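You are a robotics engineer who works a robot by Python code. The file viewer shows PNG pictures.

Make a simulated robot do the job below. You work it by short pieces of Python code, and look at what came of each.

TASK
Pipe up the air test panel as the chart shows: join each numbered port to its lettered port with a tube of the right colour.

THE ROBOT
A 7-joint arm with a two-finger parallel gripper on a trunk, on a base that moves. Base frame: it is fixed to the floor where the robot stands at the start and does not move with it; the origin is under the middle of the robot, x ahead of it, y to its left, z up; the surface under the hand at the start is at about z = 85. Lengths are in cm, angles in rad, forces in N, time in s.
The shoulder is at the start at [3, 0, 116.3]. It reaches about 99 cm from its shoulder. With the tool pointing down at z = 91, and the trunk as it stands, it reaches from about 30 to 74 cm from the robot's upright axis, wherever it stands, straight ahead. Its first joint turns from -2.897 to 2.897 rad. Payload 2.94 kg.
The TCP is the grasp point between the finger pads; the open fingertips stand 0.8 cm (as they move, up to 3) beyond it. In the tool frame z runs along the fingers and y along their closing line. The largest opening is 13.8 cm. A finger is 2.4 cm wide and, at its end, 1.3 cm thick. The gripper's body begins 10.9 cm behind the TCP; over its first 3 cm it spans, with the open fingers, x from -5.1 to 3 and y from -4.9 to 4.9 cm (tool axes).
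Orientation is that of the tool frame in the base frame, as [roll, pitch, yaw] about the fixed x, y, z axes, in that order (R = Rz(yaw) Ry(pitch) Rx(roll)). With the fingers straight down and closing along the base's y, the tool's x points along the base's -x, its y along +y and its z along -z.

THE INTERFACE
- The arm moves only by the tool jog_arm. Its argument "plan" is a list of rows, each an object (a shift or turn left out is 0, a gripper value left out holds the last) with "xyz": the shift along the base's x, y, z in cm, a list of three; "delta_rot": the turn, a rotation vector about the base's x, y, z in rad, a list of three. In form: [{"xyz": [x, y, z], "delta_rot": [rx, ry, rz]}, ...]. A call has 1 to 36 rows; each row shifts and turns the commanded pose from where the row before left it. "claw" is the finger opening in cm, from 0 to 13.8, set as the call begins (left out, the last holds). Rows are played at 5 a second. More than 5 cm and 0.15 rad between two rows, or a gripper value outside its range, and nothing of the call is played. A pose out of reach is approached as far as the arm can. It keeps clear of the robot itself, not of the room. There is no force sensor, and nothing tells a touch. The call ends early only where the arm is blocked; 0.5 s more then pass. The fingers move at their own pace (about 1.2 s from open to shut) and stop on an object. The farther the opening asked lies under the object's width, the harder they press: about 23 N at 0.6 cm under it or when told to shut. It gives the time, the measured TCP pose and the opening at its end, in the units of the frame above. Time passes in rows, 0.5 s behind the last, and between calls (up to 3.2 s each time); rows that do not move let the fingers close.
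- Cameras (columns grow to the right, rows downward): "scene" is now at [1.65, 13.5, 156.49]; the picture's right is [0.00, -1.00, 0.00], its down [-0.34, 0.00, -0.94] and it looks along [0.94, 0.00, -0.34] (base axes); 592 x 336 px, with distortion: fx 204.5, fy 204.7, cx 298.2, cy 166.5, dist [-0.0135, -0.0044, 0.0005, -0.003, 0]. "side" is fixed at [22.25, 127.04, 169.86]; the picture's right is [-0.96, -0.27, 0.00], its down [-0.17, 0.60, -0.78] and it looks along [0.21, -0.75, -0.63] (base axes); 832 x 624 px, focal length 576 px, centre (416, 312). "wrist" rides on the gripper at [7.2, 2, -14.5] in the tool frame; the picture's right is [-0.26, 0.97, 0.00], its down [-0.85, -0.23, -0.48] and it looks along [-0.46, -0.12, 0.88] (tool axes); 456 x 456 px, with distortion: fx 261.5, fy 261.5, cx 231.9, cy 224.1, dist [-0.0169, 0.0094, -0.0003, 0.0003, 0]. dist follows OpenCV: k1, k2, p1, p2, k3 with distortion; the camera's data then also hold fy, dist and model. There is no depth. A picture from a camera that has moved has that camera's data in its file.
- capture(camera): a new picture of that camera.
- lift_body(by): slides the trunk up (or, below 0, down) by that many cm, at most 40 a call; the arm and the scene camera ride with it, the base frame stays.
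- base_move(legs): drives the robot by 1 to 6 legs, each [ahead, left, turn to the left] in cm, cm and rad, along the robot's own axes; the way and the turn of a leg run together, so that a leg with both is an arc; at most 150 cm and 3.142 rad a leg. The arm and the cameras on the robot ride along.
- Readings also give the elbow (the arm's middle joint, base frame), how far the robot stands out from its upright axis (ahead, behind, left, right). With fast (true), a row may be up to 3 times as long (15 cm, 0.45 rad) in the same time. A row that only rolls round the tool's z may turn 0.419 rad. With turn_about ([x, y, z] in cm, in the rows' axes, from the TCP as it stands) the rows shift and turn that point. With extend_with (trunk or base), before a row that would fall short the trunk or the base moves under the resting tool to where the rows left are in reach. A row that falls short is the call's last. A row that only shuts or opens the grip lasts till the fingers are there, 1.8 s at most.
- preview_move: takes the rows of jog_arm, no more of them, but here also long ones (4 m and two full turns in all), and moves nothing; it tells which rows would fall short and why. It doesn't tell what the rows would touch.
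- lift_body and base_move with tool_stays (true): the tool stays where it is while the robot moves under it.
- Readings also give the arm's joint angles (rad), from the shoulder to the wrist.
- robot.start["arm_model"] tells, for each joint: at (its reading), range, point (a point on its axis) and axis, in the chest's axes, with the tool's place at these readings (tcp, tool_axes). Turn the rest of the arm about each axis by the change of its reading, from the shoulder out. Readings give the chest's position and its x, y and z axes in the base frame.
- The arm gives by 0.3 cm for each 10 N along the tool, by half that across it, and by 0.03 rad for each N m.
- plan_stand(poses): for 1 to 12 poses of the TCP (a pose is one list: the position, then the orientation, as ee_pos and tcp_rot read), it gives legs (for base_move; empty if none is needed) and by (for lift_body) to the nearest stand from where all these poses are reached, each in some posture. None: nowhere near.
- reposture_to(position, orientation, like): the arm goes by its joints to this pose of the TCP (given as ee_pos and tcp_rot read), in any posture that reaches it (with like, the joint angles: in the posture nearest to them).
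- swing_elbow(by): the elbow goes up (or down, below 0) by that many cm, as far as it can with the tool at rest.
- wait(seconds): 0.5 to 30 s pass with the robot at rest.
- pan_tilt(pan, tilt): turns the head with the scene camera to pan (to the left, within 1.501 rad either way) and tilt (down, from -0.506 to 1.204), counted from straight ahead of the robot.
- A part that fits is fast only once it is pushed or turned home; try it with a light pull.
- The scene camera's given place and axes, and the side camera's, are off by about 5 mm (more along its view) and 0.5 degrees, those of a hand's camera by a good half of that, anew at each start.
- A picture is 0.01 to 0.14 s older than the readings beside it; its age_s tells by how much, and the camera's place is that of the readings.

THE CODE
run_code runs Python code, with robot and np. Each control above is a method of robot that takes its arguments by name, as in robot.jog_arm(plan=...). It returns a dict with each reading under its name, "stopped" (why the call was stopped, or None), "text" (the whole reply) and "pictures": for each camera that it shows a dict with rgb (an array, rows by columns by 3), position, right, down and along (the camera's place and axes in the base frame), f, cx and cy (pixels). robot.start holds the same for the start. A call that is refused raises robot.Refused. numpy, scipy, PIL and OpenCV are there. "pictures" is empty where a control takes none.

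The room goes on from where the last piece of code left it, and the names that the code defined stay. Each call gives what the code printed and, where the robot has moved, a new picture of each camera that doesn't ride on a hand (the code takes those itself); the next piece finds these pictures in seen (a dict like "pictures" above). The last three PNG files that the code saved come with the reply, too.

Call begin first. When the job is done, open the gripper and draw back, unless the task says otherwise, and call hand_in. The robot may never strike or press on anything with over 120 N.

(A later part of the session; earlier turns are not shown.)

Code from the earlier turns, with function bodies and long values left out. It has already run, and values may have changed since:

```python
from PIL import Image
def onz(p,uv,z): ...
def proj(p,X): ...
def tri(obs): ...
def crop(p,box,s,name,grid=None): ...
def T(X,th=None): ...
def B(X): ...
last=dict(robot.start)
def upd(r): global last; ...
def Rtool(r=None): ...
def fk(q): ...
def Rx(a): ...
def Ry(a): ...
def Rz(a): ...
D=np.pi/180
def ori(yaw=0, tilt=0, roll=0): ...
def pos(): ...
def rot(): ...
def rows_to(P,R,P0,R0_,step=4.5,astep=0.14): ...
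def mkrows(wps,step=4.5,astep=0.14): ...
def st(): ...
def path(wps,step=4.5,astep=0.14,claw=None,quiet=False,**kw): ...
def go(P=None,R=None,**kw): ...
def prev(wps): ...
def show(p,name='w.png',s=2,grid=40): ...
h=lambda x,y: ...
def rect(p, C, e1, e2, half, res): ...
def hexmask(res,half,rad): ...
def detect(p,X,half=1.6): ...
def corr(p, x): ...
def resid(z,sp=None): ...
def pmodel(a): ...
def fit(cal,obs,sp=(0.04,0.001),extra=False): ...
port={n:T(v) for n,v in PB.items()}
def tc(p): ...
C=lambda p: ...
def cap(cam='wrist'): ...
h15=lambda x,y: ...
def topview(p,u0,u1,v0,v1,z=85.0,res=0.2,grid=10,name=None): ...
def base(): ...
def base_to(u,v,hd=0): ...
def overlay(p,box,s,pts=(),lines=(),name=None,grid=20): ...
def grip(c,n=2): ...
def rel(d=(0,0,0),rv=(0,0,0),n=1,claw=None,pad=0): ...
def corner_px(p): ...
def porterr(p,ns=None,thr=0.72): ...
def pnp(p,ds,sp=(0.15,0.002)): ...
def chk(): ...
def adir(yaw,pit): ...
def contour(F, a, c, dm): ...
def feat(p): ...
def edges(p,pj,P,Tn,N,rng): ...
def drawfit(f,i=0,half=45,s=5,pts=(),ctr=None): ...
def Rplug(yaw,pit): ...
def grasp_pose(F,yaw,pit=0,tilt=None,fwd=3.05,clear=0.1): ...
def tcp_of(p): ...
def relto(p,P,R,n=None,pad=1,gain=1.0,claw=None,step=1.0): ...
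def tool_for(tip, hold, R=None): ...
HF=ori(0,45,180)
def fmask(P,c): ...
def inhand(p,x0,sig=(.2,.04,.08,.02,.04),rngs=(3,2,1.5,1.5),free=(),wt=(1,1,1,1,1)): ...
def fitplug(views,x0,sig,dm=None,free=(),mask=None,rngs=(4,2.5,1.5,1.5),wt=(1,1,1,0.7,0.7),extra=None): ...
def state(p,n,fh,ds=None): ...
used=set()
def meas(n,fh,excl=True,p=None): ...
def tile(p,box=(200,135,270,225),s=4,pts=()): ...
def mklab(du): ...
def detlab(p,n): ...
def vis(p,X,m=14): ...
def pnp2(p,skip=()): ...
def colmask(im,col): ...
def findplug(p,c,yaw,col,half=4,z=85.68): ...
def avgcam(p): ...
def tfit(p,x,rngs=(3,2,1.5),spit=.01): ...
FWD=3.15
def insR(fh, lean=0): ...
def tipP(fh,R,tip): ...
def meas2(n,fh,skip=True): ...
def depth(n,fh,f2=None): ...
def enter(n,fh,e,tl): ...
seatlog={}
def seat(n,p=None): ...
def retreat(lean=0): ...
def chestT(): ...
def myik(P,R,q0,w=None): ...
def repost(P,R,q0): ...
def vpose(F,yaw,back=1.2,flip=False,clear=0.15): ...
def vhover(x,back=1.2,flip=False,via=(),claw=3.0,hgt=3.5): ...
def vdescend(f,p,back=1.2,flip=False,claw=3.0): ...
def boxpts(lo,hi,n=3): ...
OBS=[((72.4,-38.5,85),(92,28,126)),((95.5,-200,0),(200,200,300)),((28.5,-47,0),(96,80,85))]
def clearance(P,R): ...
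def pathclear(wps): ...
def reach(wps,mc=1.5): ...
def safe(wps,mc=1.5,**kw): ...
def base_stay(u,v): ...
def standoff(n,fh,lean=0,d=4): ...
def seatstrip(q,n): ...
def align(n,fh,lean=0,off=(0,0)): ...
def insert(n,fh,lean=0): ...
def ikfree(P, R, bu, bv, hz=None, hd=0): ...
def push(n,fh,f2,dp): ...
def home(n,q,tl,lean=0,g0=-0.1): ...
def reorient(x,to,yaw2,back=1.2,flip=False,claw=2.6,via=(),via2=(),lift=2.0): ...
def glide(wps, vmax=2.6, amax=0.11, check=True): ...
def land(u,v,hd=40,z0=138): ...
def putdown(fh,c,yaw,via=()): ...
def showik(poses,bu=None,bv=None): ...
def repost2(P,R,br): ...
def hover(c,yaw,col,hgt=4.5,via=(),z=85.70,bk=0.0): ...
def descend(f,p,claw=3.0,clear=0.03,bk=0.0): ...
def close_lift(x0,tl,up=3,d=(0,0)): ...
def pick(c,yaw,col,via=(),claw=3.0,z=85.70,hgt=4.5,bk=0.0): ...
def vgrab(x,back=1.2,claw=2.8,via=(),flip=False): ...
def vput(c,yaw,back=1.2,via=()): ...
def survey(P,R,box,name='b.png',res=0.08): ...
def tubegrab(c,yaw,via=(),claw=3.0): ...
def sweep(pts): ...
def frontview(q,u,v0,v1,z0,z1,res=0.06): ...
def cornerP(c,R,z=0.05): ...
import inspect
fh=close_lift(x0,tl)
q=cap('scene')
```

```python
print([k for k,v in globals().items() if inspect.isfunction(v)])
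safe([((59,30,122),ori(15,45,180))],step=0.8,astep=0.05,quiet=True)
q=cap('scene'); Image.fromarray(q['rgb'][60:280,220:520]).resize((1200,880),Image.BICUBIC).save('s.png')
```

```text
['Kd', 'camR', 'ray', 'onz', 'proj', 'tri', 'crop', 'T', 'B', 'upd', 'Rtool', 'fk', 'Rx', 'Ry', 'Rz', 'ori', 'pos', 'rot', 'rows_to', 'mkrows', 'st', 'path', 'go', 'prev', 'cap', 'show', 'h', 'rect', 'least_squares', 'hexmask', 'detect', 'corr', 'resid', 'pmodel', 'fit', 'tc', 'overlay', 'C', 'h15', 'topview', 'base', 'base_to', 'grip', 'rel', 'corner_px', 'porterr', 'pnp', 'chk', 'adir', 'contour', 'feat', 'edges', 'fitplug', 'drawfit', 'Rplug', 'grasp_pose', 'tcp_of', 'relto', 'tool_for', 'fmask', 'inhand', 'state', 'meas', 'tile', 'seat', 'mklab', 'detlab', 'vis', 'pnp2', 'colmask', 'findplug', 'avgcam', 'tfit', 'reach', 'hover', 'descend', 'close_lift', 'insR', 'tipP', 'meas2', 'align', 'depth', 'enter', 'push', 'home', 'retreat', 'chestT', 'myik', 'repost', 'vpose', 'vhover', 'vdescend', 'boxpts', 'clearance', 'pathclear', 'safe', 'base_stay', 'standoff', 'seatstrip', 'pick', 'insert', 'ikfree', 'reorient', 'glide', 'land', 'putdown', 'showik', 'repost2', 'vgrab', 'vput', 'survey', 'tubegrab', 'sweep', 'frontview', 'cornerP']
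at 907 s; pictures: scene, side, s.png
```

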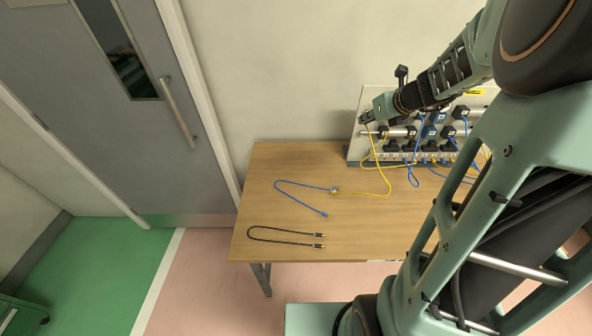

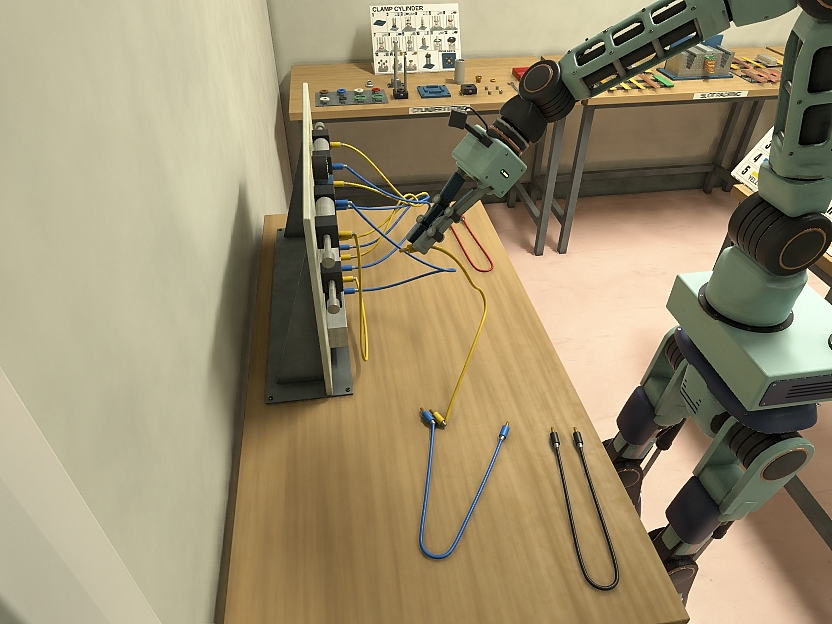

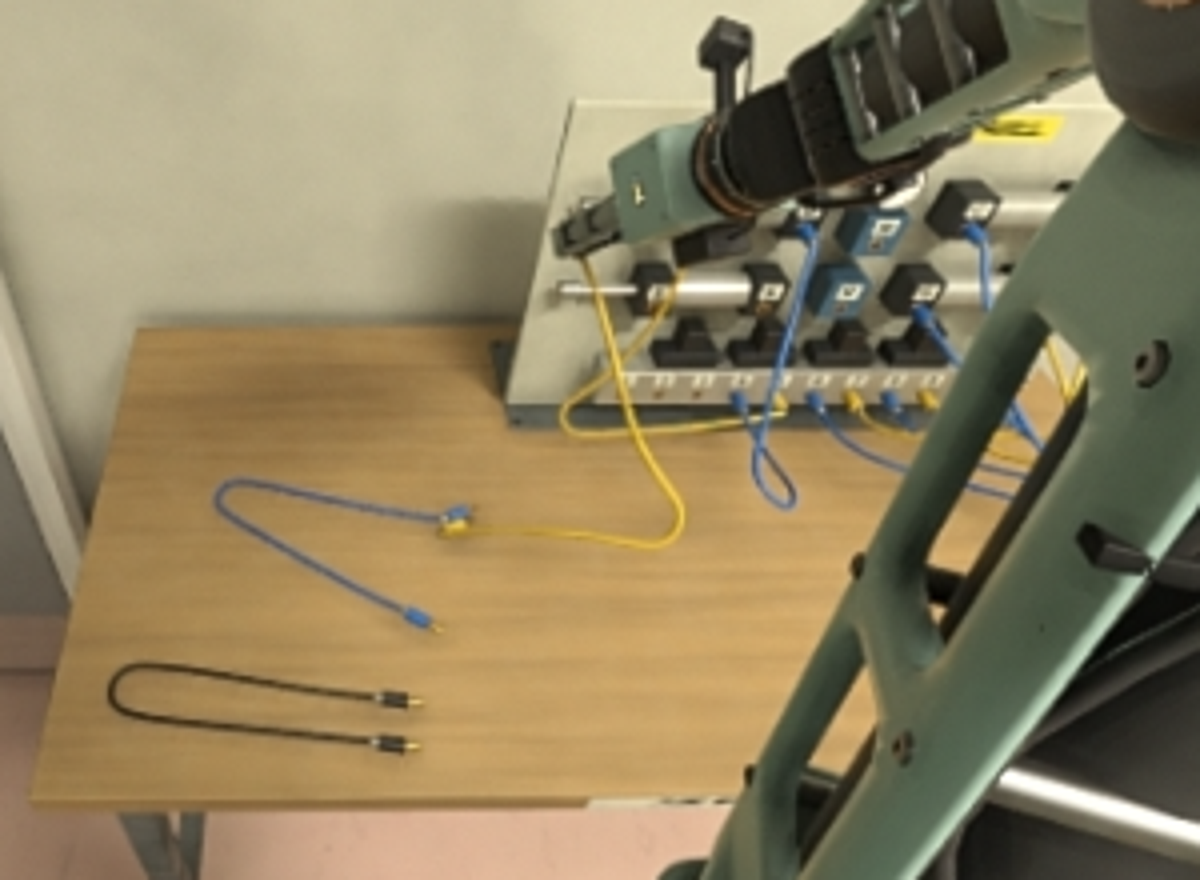

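```python
Rl=insR(fh,45)
for Pt in [(60,24,112),(60,22,105),(60,26,118)]:
    showik([(Pt,Rl),(Pt,ori(0,45,180))])
print({k:(v if k!='text' and k!='pictures' else '') for k,v in last.items()})
```

```text
[ 60.  24. 112.] [ 0.02  0.39  0.    2.28 -2.29  0.71 -1.34] [ 0.85 -0.71  1.81] 0.0
[ 60.  24. 112.] [0.38 0.3  0.   2.15 1.77 0.27 1.08] [-1.37 -0.27 -2.06] 0.0
[ 60.  22. 105.] [ 0.08  0.59  0.    2.27 -2.49  0.84 -1.13] [ 0.65 -0.84  2.01] 0.0
[ 60.  22. 105.] [0.43 0.48 0.   2.15 2.2  0.37 0.6 ] [-0.94 -0.37 -2.54] 0.0
[ 60.  26. 118.] [-0.03  0.24  0.    2.25 -2.03  0.64 -1.6 ] [ 1.11 -0.64  1.54] 0.0
[ 60.  26. 118.] [0.33 0.17 0.   2.11 1.17 0.25 1.74] [-1.97 -0.25 -1.4 ] 0.0
{'stopped': None, 'text': '', 'time_s': 906.6, 'ee_pos': [41.51, 51.49, 122.06], 'tcp_rot': [3.138, -0.783, 0.688], 'grip_width': 1.39, 'joint angles': [-0.051, 0.119, -0.44, 2.058, 1.068, 0.553, 1.684], 'elbow': [-4.12, 39.11, 157.94], "joints allow a turn about the tool's z of": [1.222, -4.712], 'trunk travel left (down, up)': [-44.8, 0.6], 'robot x, y, heading': [-14.35, 35.81, 0.425], 'stands out': [60.5, 28.3, 28.3, 28.3], 'chest position': [-14.3, 35.74, 122.66], 'chest axes': [[0.9113, 0.4116, 0.0001], [-0.4116, 0.9113, 0.0], [-0.0001, -0.0001, 1.0]], 'head pan, tilt': [-0.002, 0.801], 'pictures': ''}
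at 907 s; pictures: none, as the robot has not moved
```

```python
repost2(np.array([59,27,119.]),Rl,'B')
show(cap(),'w.png',1.5)
```

```text
None t 909.0 pos [ 58.94  27.08 118.99] z [ 0.72 -0.51 -0.48] x [0.69 0.5  0.52] grip 1.39 q [-0.09  0.2  -0.03  2.27  1.16 -0.64  1.51] elbow [ 15.22  39.43 157.12]
at 909 s; pictures: scene, side, w.png
```

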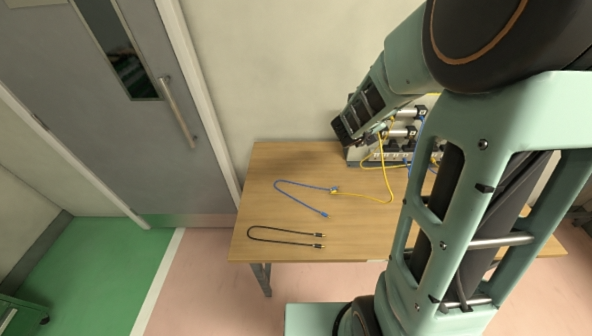

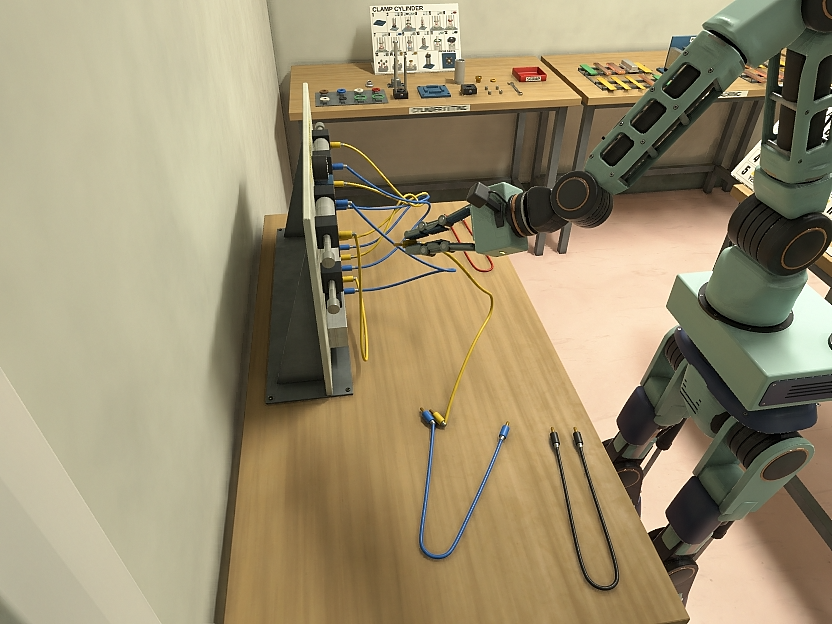

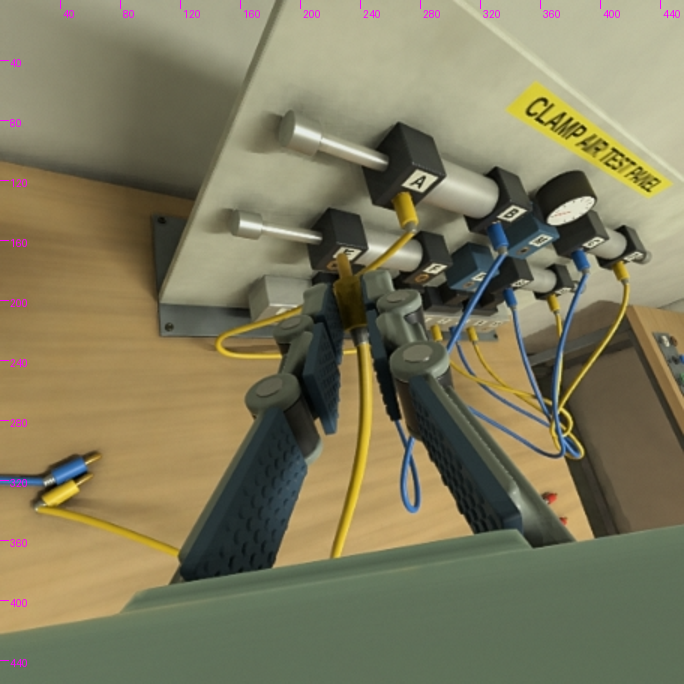

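```python
safe([((60,25,108),Rl),((61,20,98),Rl)],step=1.5,quiet=True)
show(cap(),'w.png',1.5)
```

```text
at 916 s; pictures: scene, side, w.png
```

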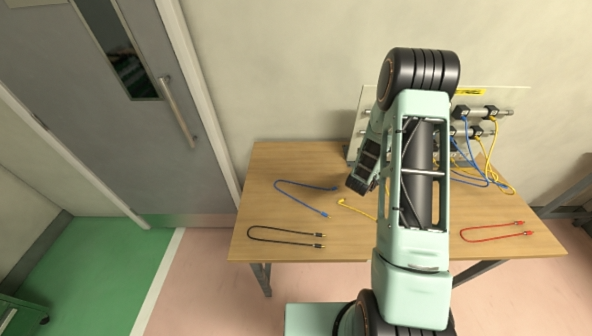

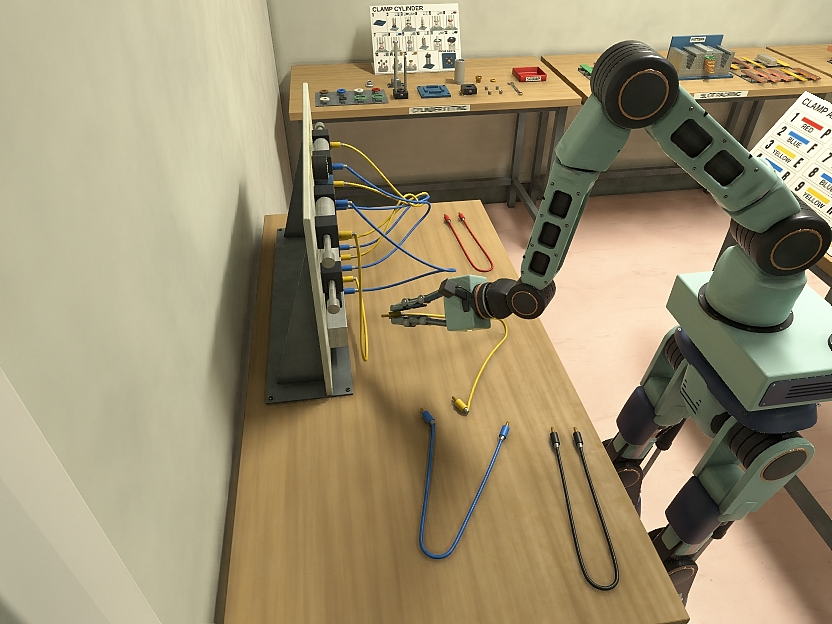

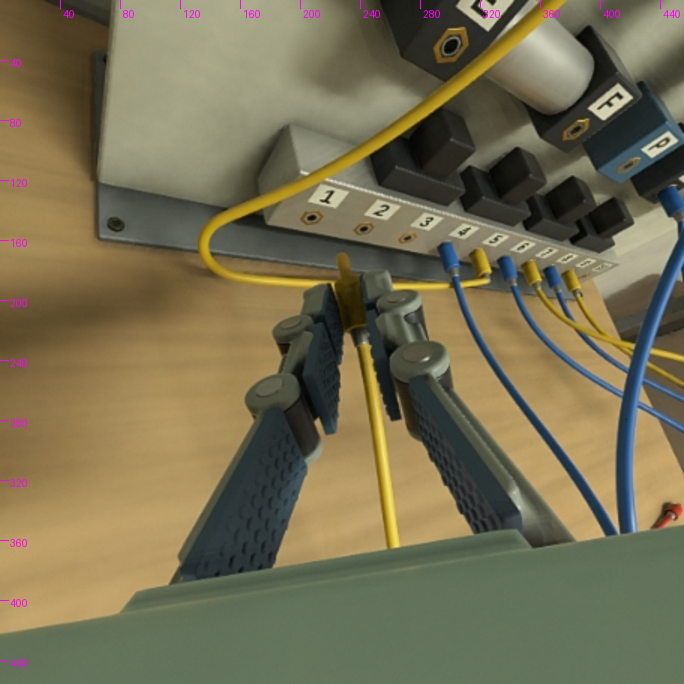

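```python
P,R=standoff('3',fh,45,5)
safe([(P+[-1,5,1.5],R),(P,R)],step=1.2,quiet=True)
p=cap();show(p,'w.png',2);q,nm,rms=pnp2(p,('3',));print(nm,rms)
```

```text
['L1', '1', 'L2', '2', 'L3', 'L4', 'L5', 'L6', 'L7'] 0.05809883209711684
at 919 s; pictures: scene, side, w.png
```

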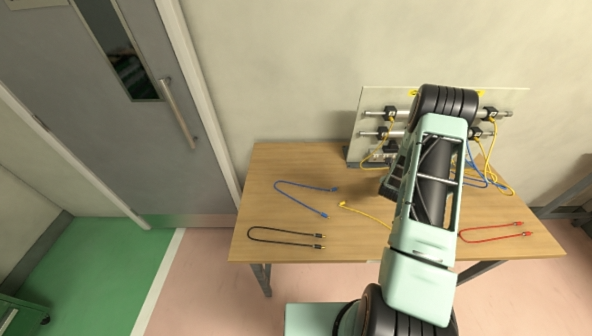

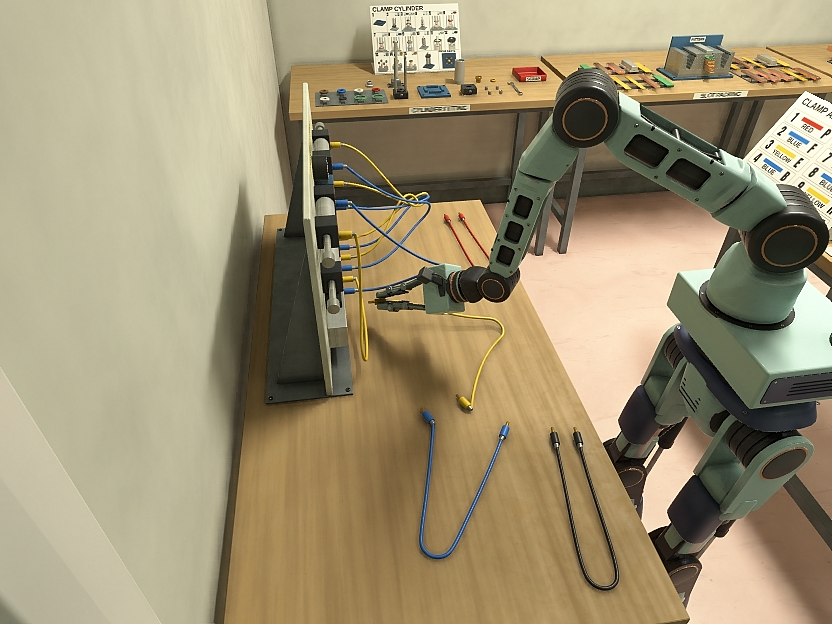

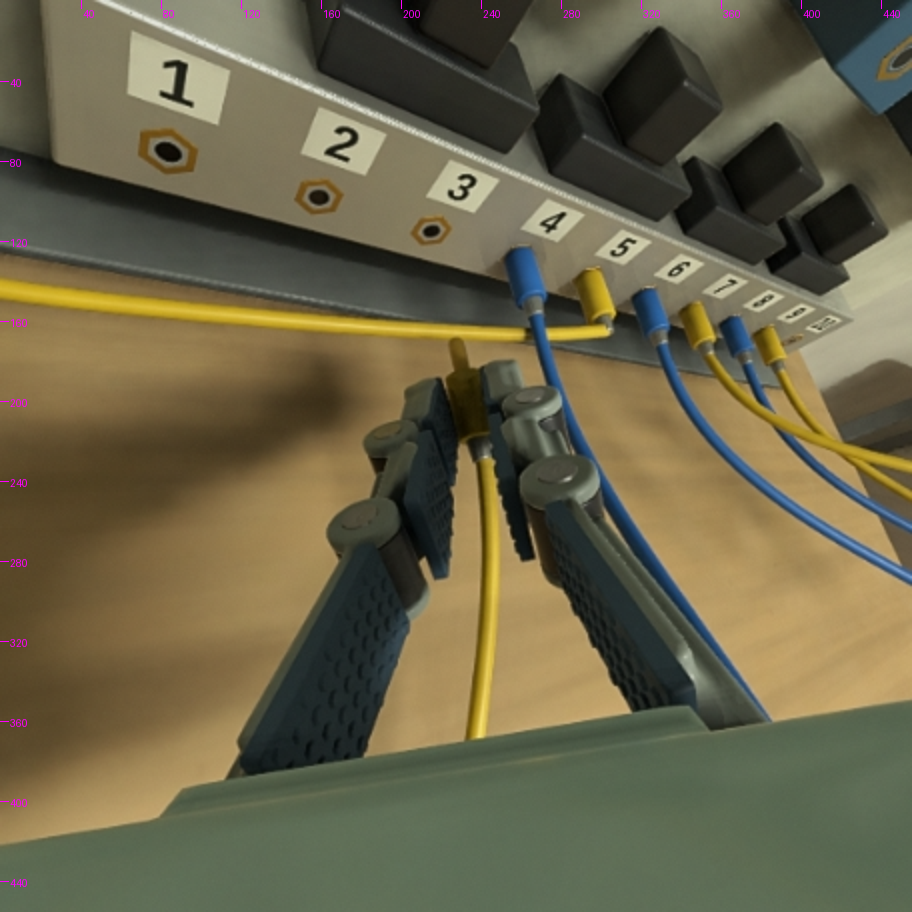

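```python
P2,R=standoff('3',fh,45,2.2)
safe([(P+[0.5,0,1.3],R),(P2+[0,0,1.3],R),(P2,R)],step=0.8,quiet=True,mc=0.5)
insert('3',fh,45)
show(cap(),'w.png',1.5)
```

```text
err 0.42 0.007 t 920.9 pos [65.76  8.42 92.4 ] z [ 0.72 -0.51 -0.48] x [0.7  0.5  0.52] grip 1.39 q [ 0.33  1.04 -0.05  1.85  0.28 -0.82  2.17] elbow [ 35.65  27.43 138.56]
held [ 3.14 -0.03 -2.3 ] [ 0.72 -0.02] 28.0
held [ 3.13 -0.03 -2.3 ] [0.76 0.29] 26.0
[-1.99 -0.12  0.09] [-1.33  0.   -0.14] [-0.49  0.03 -0.03] [-0.39  0.04 -0.04] [-0.2 -0. ] 7 0.07
enter: depth 0.34 [0.38 0.01 0.02] [-0.3 -0.1] [-0.03  0.03 -0.  ] [0.85 0.09]
 push depth 0.79 lag -0.01 [0.84 0.06 0.07] slip -0.05
 push depth 0.96 lag 0.29 [0.99 0.06 0.06] slip -0.02
 push depth 1.10 lag 0.58 [ 1.1   0.02 -0.12] slip 0.00
 push depth 1.51 lag 0.46 [ 1.52  0.02 -0.09] slip -0.01
 seat -0.021 24.0
 home 0.062 lag 0.72 1.37
 home 0.037 lag 0.97 1.37
 SEAT 3 0.034 24.0
at 935 s; pictures: scene, side, a.png, w.png
```

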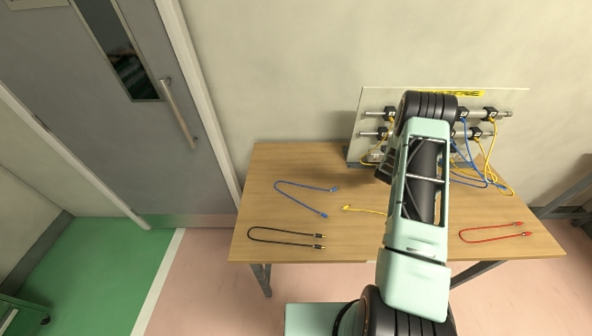

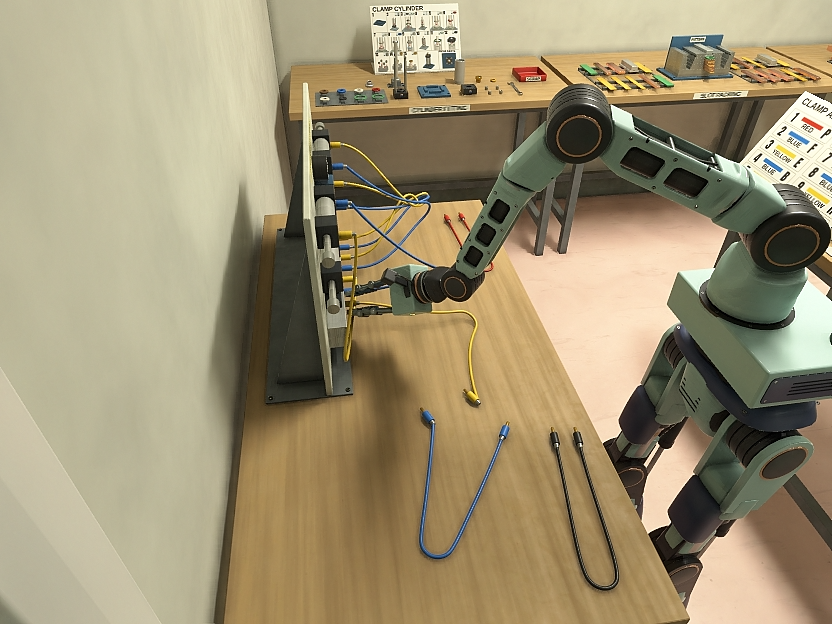

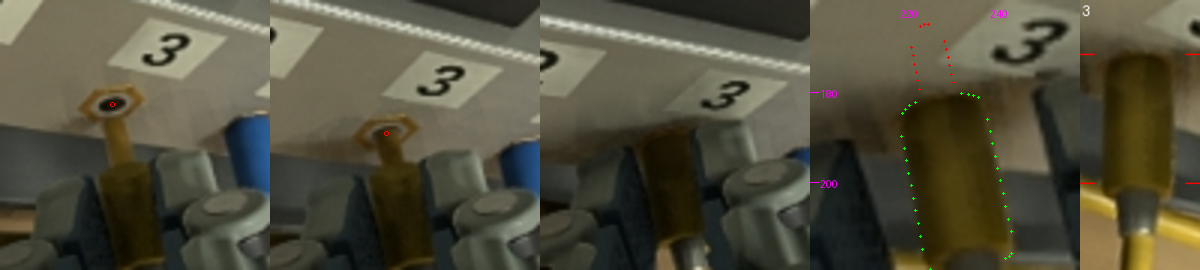

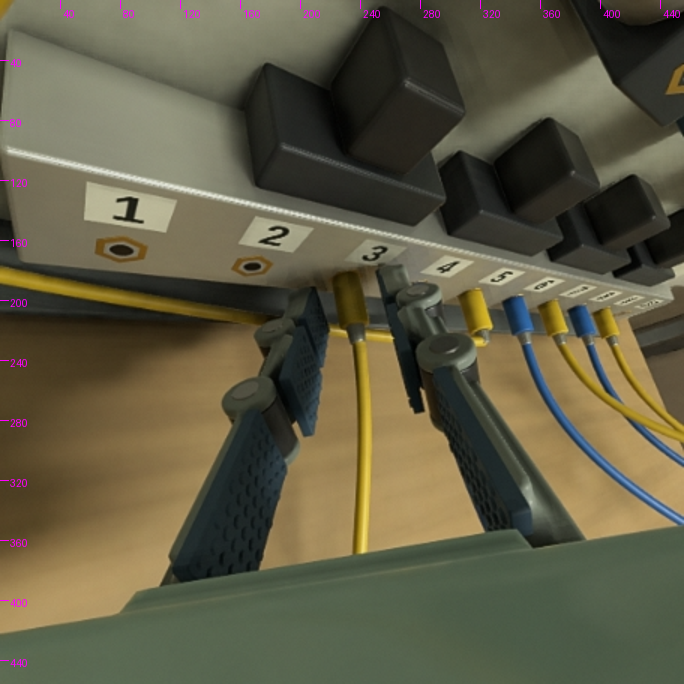

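```python
Rl=Rx(-45*D)
rel(Rl@np.array([-2.5,0,2.5]),n=3);rel(Rl@np.array([-5,0,5]),n=4)
safe([((58,24,104),rot())],step=2.5,quiet=True);upd(robot.wait(seconds=1))
p=avgcam(cap());show(p,'w.png',1.5)
q=cap('scene'); topview(cap('side'),30,75,-10,55,z=85.7,res=0.07,grid=5,name='b.png')
```

```text
at 940 s; pictures: scene, side, w.png, b.png
```

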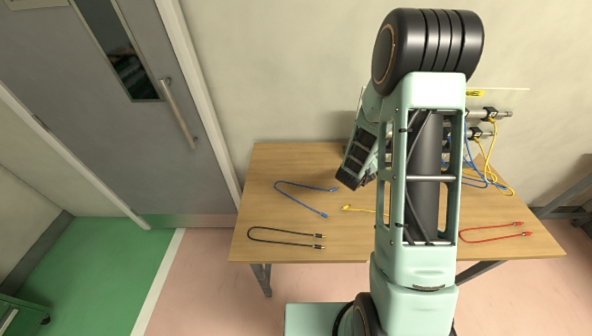

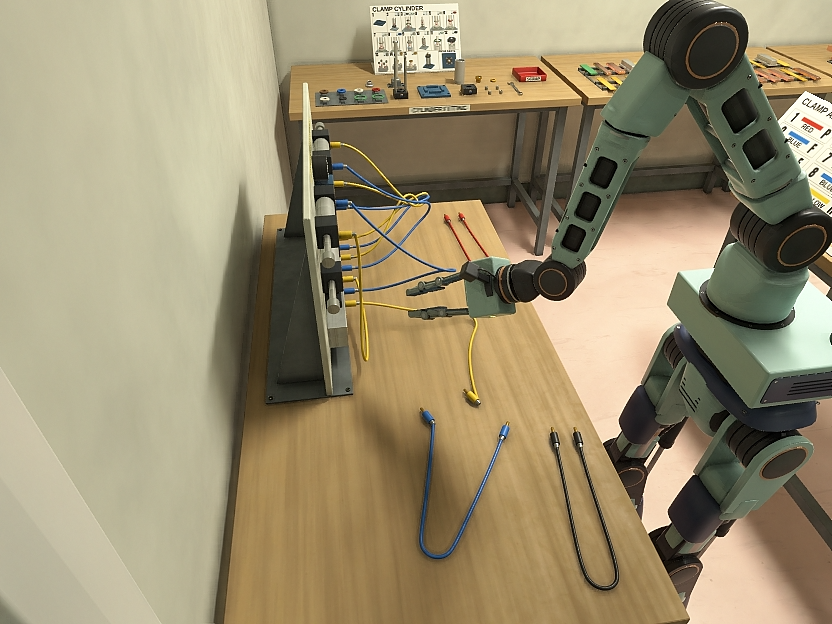

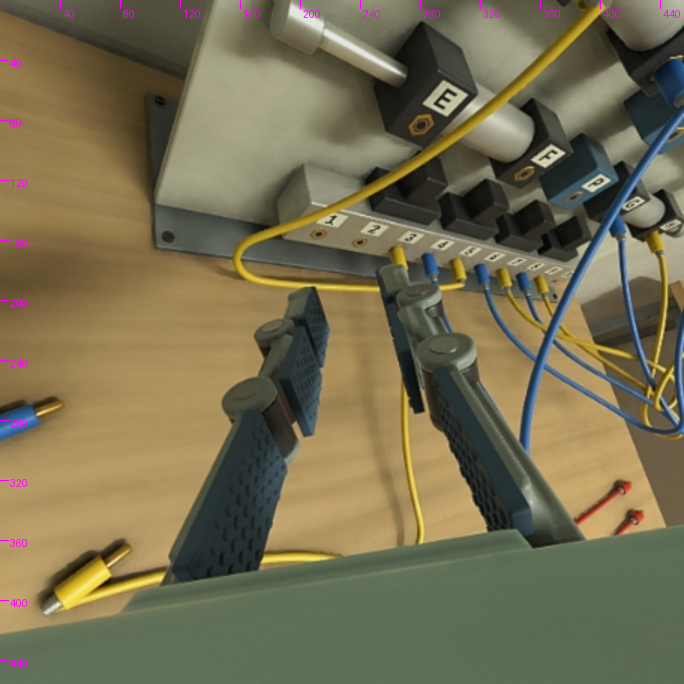

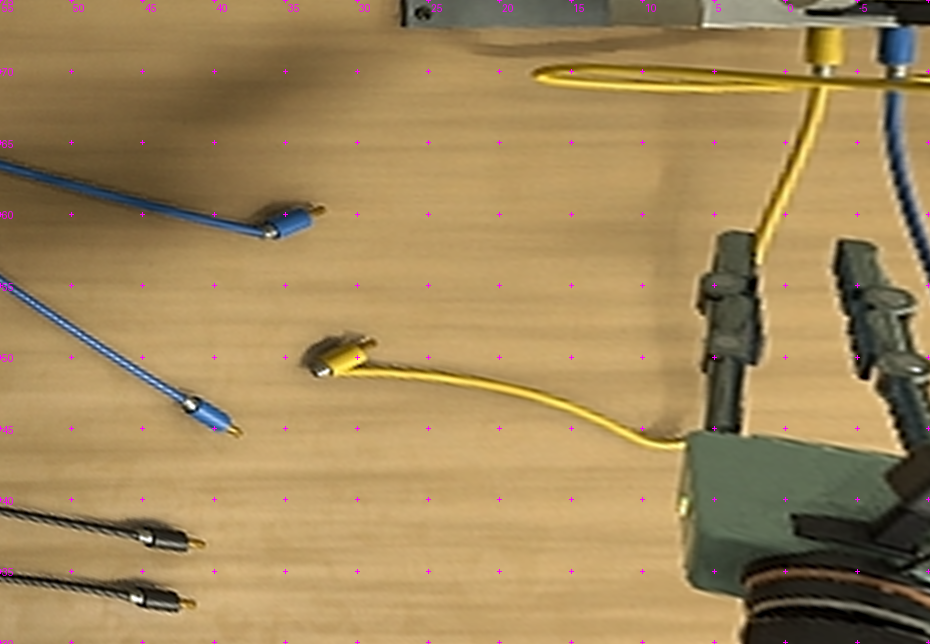

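```python
q,nm,rms=pnp2(p,());print(nm,rms)
for bv in (38,25,15):
    print(bv);showik([((50,33,93),ori(-62,45,180)),((55,28,100),ori(-30,45,180)),((58,20,108),ori(0,45,180)),standoff('E',fh,0,4),standoff('E',fh,20,4),standoff('E',fh,35,4),standoff('E',fh,-20,4)],bu=2,bv=bv)
f=tfit(p,[51,30,85.7,-62*D,0],rngs=(6,4,3,2,1.5));print(f['F'],f['x'][3]/D,f['inl']);Image.fromarray(drawfit(f,half=50,s=5)).save('a.png')
```

```text
['1', 'LE', 'E'] 0.052543103922236815
38
[50. 33. 93.] [-0.32  0.8   0.    2.16 -1.55  0.77 -0.26] [ 1.59 -0.77  2.88] 0.0
[ 55.  28. 100.] [ 0.01  0.54  0.    2.35 -2.46  0.58 -0.22] [ 0.68 -0.58  2.92] 0.0
[ 58.  20. 108.] [0.49 0.39 0.   2.19 2.02 0.38 0.73] [-1.12 -0.38 -2.41] 0.0
[ 64.  15. 106.] [0.51 0.57 0.   1.96 1.91 0.36 0.86] [-1.23 -0.36 -2.28] 0.0
[ 64.  16. 106.] [ 0.36  0.55  0.    2.07  3.11  0.34 -0.45] [-0.03 -0.34  2.69] 0.0
[ 64.  17. 106.] [ 0.25  0.59  0.    2.12 -2.7   0.57 -0.98] [ 0.44 -0.57  2.16] 0.0
[ 64.  15. 106.] [0.64 0.66 0.   1.81 1.47 0.65 1.44] [-1.67 -0.65 -1.71] 0.0
25
[50. 33. 93.] [-0.61  0.86  0.    1.96 -1.16  0.87 -0.43] [ 1.98 -0.87  2.72] 0.0
[ 55.  28. 100.] [-0.36  0.57  0.    2.28 -1.96  0.63 -0.39] [ 1.18 -0.63  2.76] 0.0
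[ 58.  20. 108.] [0.15 0.32 0.   2.33 2.79 0.3  0.23] [-0.35 -0.3  -2.91] 0.0
[ 64.  15. 106.] [0.22 0.48 0.   2.12 2.64 0.29 0.35] [-0.5  -0.29 -2.79] 0.0
[ 64.  16. 106.] [ 0.04  0.5   0.    2.16 -2.57  0.43 -0.8 ] [ 0.58 -0.43  2.34] 0.0
[ 64.  17. 106.] [-0.08  0.58  0.    2.15 -2.28  0.67 -1.14] [ 0.87 -0.67  2.  ] 0.0
[ 64.  15. 106.] [0.39 0.55 0.   2.05 1.88 0.52 1.2 ] [-1.26 -0.52 -1.95] 0.0
15
[50. 33. 93.] [-0.77  0.94  0.    1.72 -0.94  1.   -0.55] [ 2.21 -1.    2.59] 0.0
[ 55.  28. 100.] [-0.6   0.63  0.    2.13 -1.6   0.69 -0.56] [ 1.54 -0.69  2.58] 0.0
[ 58.  20. 108.] [-0.15  0.32  0.    2.33 -2.79  0.3  -0.23] [ 0.35 -0.3   2.91] 0.0
[ 64.  15. 106.] [-0.03  0.47  0.    2.16 -3.    0.28 -0.1 ] [ 0.14 -0.28  3.04] 0.0
[ 64.  16. 106.] [-0.21  0.52  0.    2.13 -2.16  0.5  -1.01] [ 0.98 -0.5   2.13] 0.0
[ 64.  17. 106.] [-0.32  0.6   0.    2.09 -1.95  0.73 -1.27] [ 1.19 -0.73  1.87] 0.0
[ 64.  15. 106.] [0.16 0.5  0.   2.14 2.27 0.44 0.99] [-0.87 -0.44 -2.16] 0.0
[51.26 30.22 85.7 ] -49.817025826293445 14.0
at 940 s; pictures: a.png
```

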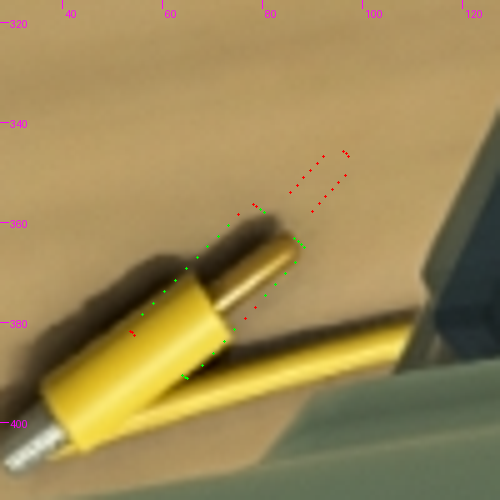

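```python
safe([((55,30,104),ori(-45,45,180))],step=2.5,quiet=True)
base_stay(2,24)
def hover2(F,yaw,hgt=4.5,via=(),z=85.70,bk=0.0):
    yaw=yaw*D;F=np.array([F[0],F[1],z]);P,R=grasp_pose(F,yaw)
    wps=list(via)+[(P+[0,0,hgt]-bk*hgt*adir(yaw,0),R)]
    assert reach(wps+[(P,R)])
    path(wps,claw=5.5,step=3.0,quiet=True);upd(robot.wait(seconds=0.5));st()
    p=avgcam(cap());best=None
    for da in (-1,0,1):
      for dl in (-.5,0,.5):
        x=np.r_[F+Rz(yaw)@[da,dl,0],yaw,0];f=tfit(p,x,rngs=(4,3,2,1.5))
        if best is None or f['inl']>best['inl']: best=f
    f=best;print('plug',f['F'],'%.1f'%(f['x'][3]/D),f['inl']);Image.fromarray(drawfit(f,half=60,s=6)).save('a.png')
    return f,p
f,p=hover2((50.3,31.3),-50)
```

```text
base [ 1.87 23.83 -0.  ] None
t 945.6 pos [ 55.19  29.69 103.9 ] z [ 0.5  -0.51 -0.71] x [ 0.5  -0.5   0.71] grip 2.8 q [-0.2   0.58  0.35  2.09  1.69 -0.94  2.46] elbow [ 26.78  29.11 151.44]
t 947.5 pos [48.56 33.74 92.84] z [ 0.46 -0.54 -0.7 ] x [ 0.45 -0.54  0.71] grip 5.5 q [-0.38  0.85  0.33  2.1   1.61 -1.03  2.87] elbow [ 31.94  35.64 144.12]
plug [50.16 31.48 85.7 ] -63.8 27.0
at 947 s; pictures: scene, side, a.png
```

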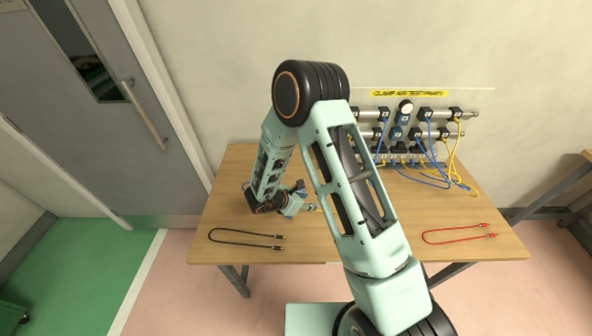

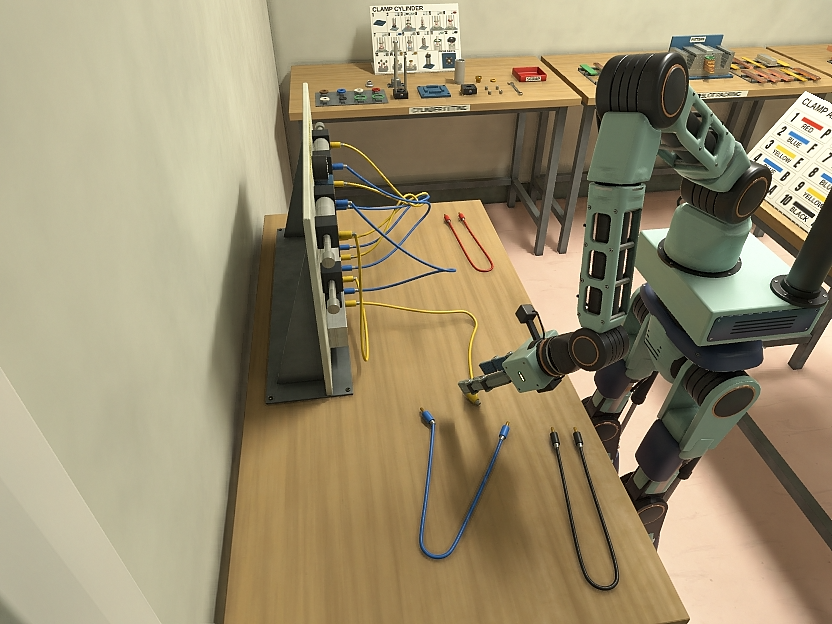

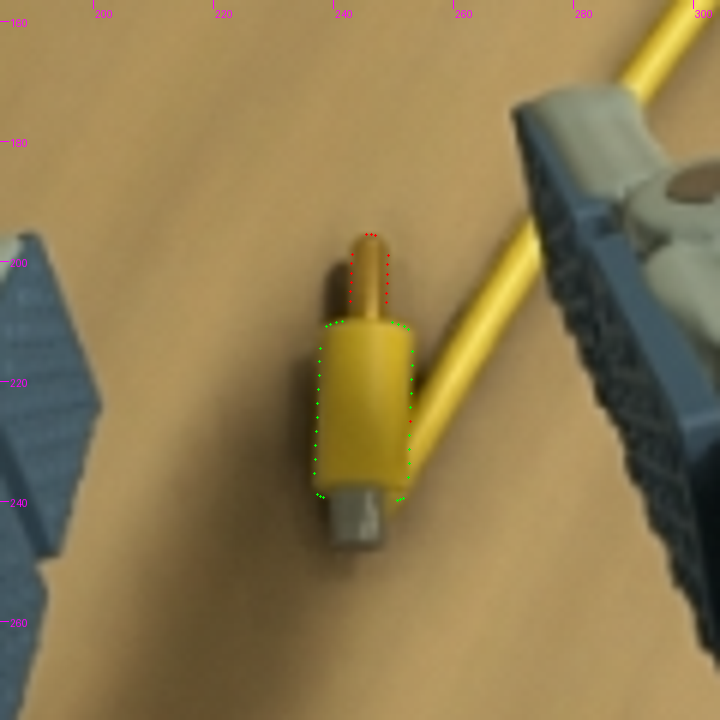

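```python
P,R=grasp_pose(f['F'],f['x'][3],0,fwd=FWD,clear=0.05);a=f['a']
showik([(P,R),(P+3.2*a,R)])
assert reach([(P+3.2*a+[0,0,3],R),(P+3.2*a,R),(P,R)])
relto(p,P+3.2*a+[0,0,2],R,claw=2.4);p=avgcam(cap());f=tfit(p,f['x']);P,R=grasp_pose(f['F'],f['x'][3],0,fwd=FWD,clear=0.05)
relto(p,P+3.2*a+[0,0,0.3],R);p=avgcam(cap());relto(p,P+3.2*a,R);t1=tile(cap(),(170,140,310,280),3)
rel(-1.5*a,n=4,pad=1);t2=tile(cap(),(170,140,310,280),3)
Image.fromarray(np.hstack([t1,t2])).save('a.png');st()
```

```text
[49. 34. 88.] [-0.66  1.    0.    1.87 -1.12  0.88 -0.35] [ 2.02 -0.88  2.79] 0.0
[50. 31. 88.] [-0.59  0.99  0.    1.89 -1.2   0.85 -0.35] [ 1.95 -0.85  2.79] 0.0
t 951.8 pos [49.71 32.08 88.34] z [ 0.32 -0.65 -0.69] x [ 0.31 -0.62  0.72] grip 2.36 q [-0.37  1.03  0.29  1.88  1.77 -1.09  2.87] elbow [ 34.8   36.46 139.03]
at 952 s; pictures: scene, side, a.png
```

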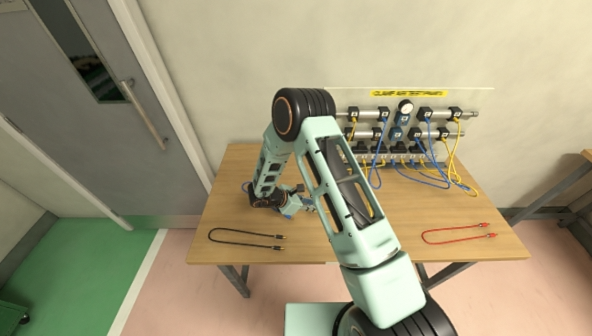

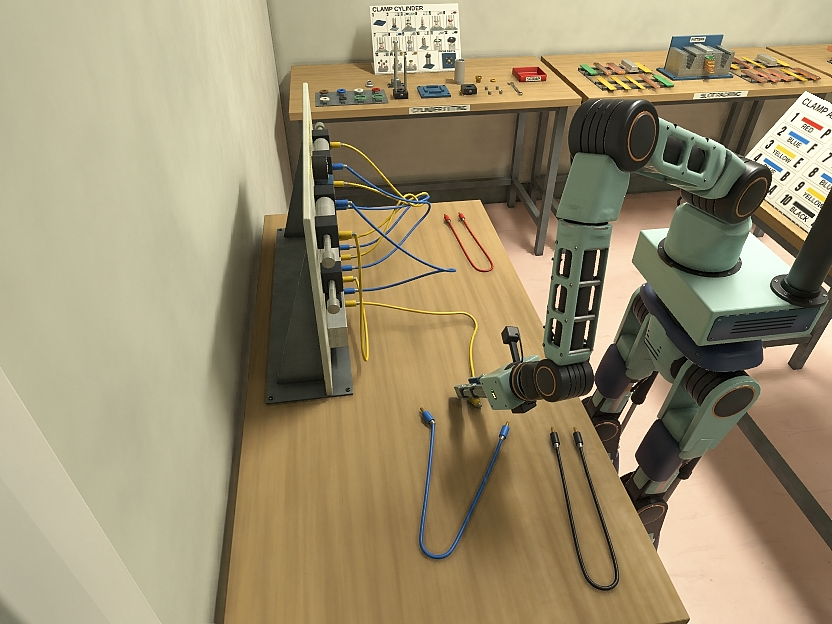

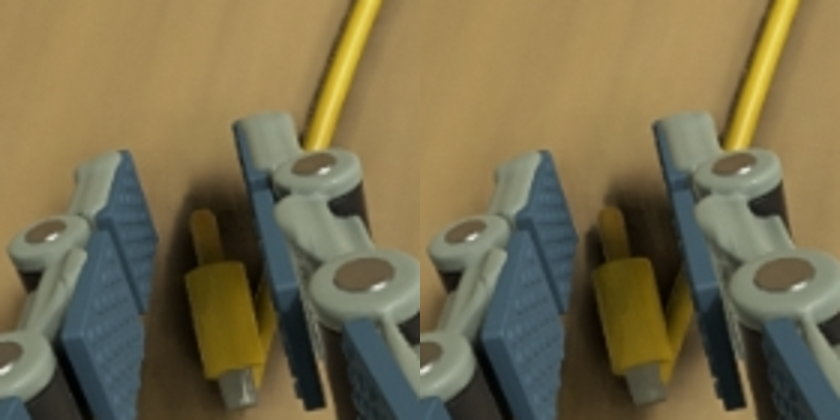

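```python
p=avgcam(cap());best=None
for da in (-2,-1.5,-1):
    for dl in (0,.4):
        x=np.r_[f['F']+Rz(f['x'][3])@[da,dl,0],f['x'][3]+0.05,0];g=tfit(p,x,rngs=(4,3,2,1.5))
        if best is None or g['inl']>best['inl']: best=g
f=best;Pt,Rt=tcp_of(p);print(f['F'],f['x'][3]/D,f['inl'],HF@Rt.T@(f['F']-Pt))
Image.fromarray(drawfit(f,half=50,s=6)).save('a.png')
for yw in (-60,-30,-10,10,30): showik([grasp_pose(f['F']+[2,2,0],yw*D)])
```

```text
[50.03 32.2  85.7 ] -63.438619544503155 19.0 [ 0.01  0.23 -2.7 ]
[51. 37. 88.] [-0.69  1.02  0.    1.8  -1.13  0.88 -0.41] [ 2.02 -0.88  2.73] 0.0
[49. 36. 88.] [-0.66  0.93  0.    2.19 -1.94  0.78 -0.03] [ 1.21 -0.78  3.11] 0.0
[49. 35. 88.] [-0.51  0.92  0.    2.37 -2.53  0.9   0.12] [ 0.61 -0.9  -3.02] 0.0
[49. 34. 88.] [-0.25  0.93  0.    2.45 -3.08  1.02  0.02] [ 0.07 -1.02 -3.12] 0.0
[49. 33. 88.] [ 0.03  0.93  0.    2.4   2.67  0.94 -0.12] [-0.47 -0.94  3.02] 0.0
at 952 s; pictures: a.png
```

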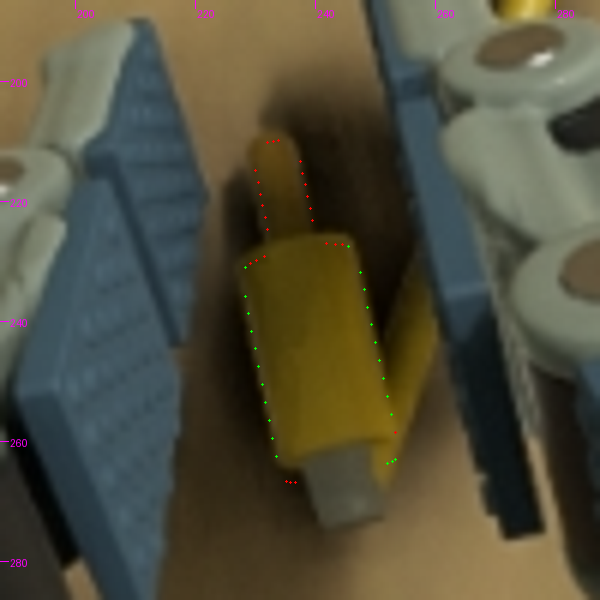

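```python
rel((0,0,4),n=4,claw=3.0)
safe([((52,34,104),ori(-60,45,180)),((52,36,118),ori(-60,45,180))],quiet=True)
repost2(np.array([52,36,118.]),ori(-62,45,180),'A')
f,p=hover2((50.1,32.1),-63,via=[((51,35,102),ori(-62,45,180))])
```

```text
None t 961.1 pos [ 52.08  35.98 118.05] z [ 0.33 -0.62 -0.71] x [ 0.34 -0.62  0.71] grip 2.97 q [-0.66  0.41 -0.01  1.78 -0.83  1.24 -1.01] elbow [ 18.9   34.47 154.6 ]
err 0.45 0.004 t 963.6 pos [48.44 35.01 92.86] z [ 0.32 -0.63 -0.71] x [ 0.32 -0.63  0.71] grip 5.45 q [-0.74  0.88 -0.07  1.92 -1.02  0.87 -0.46] elbow [ 27.11  43.49 143.54]
t 964.1 pos [48.46 35.03 92.85] z [ 0.32 -0.63 -0.71] x [ 0.32 -0.63  0.7 ] grip 5.45 q [-0.74  0.88 -0.07  1.92 -1.02  0.87 -0.46] elbow [ 27.03  43.87 143.8 ]
plug [49.93 32.5  85.7 ] -52.1 26.0
at 964 s; pictures: scene, side, a.png
```

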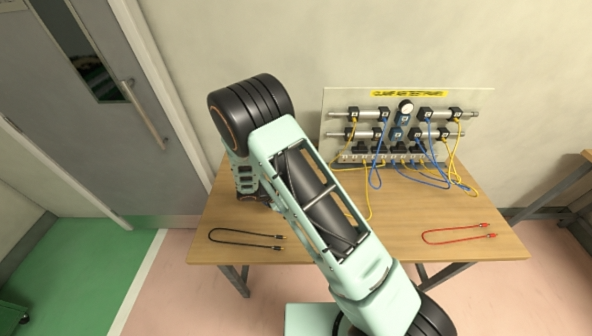

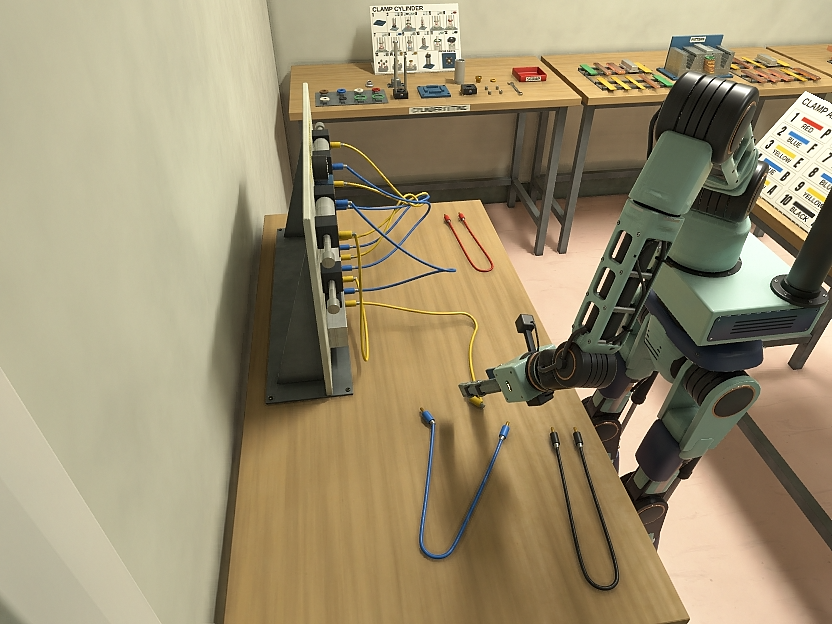

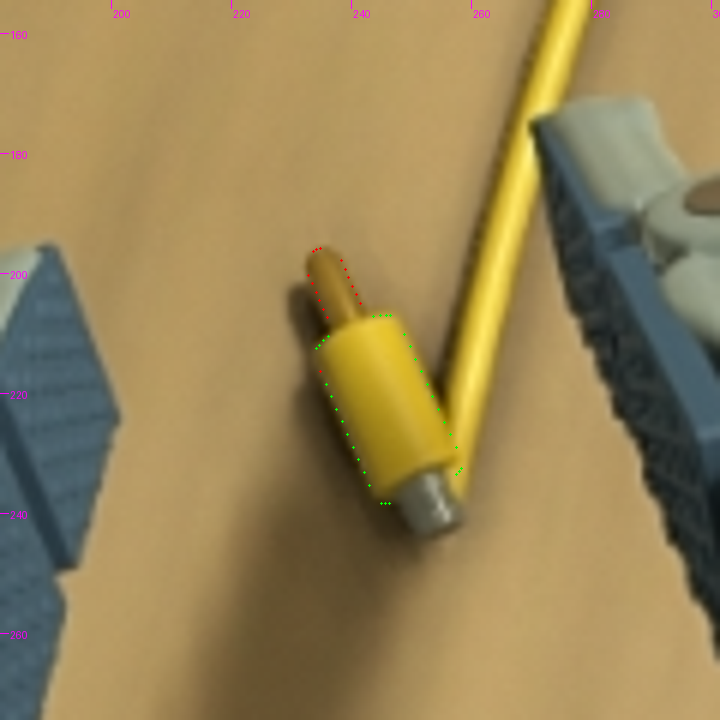

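```python
def nose_turn(f,p,dyaw,shift=(0,0),off=3.2):
    for hh in (2,0.4,0):
        P,R=grasp_pose(f['F'],f['x'][3],0,fwd=FWD,clear=0.06);a=f['a']
        relto(p,P+off*a+[0,0,hh],R,claw=2.0 if hh==2 else None);p=avgcam(cap());g=tfit(p,f['x'])
        if g['inl']>=18: f=g
    Pt,Rt=tcp_of(p);print('in hand',HF@Rt.T@(f['F']-Pt),f['inl'],Pt[2]);t1=tile(p,(170,140,310,280),3)
    grip(0,3);print('grip',last['grip_width']);t2=tile(cap(),(170,140,310,280),3)
    assert last['grip_width']>0.3
    J=f['F']-3.3*f['a'];P0,R0_=pos(),rot();J=J+(P0-Pt);wps=[(P0+[0,0,0.3],R0_)]
    for t in np.linspace(0.25,1,4): wps.append((J+Rz(t*dyaw*D)@(P0-J)+[t*shift[0],t*shift[1],0.3],Rz(t*dyaw*D)@R0_))
    safe(wps,step=1,astep=0.08,quiet=True,mc=-1);p=avgcam(cap());Pt2,_=tcp_of(p);rel((0,0,Pt[2]-Pt2[2]+0.03),pad=1)
    t3=tile(cap(),(170,140,310,280),3);grip(2.6);rel((0,0,4),n=3);st()
    Image.fromarray(np.hstack([t1,t2,t3])).save('b.png')
    y=f['x'][3]+dyaw*D;return f['F']-3.3*f['a']+3.3*adir(y,0)+[*shift,0],y/D
Fn,yn=nose_turn(f,p,42,shift=(2,0));print(Fn,yn)
f,p=hover2(Fn,yn)
```

```text
in hand [-0.12 -0.16 -2.23] 23.0 87.92855985188707
grip 0.58
t 973.2 pos [53.45 34.45 91.91] z [ 0.69 -0.13 -0.71] x [ 0.7  -0.13  0.7 ] grip 2.59 q [-0.68  0.82 -0.23  2.31 -2.59  0.66  0.18] elbow [ 27.87  41.   145.52]
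[53.18 34.46 85.69] -10.929624481394479
t 974.5 pos [49.95 35.15 92.35] z [ 0.69 -0.14 -0.71] x [ 0.7  -0.14  0.71] grip 5.49 q [-0.75  0.79 -0.23  2.39 -2.52  0.69  0.21] elbow [ 25.9   42.34 146.25]
plug [53.16 34.53 85.7 ] -9.5 31.0
at 974 s; pictures: scene, side, b.png, a.png
```

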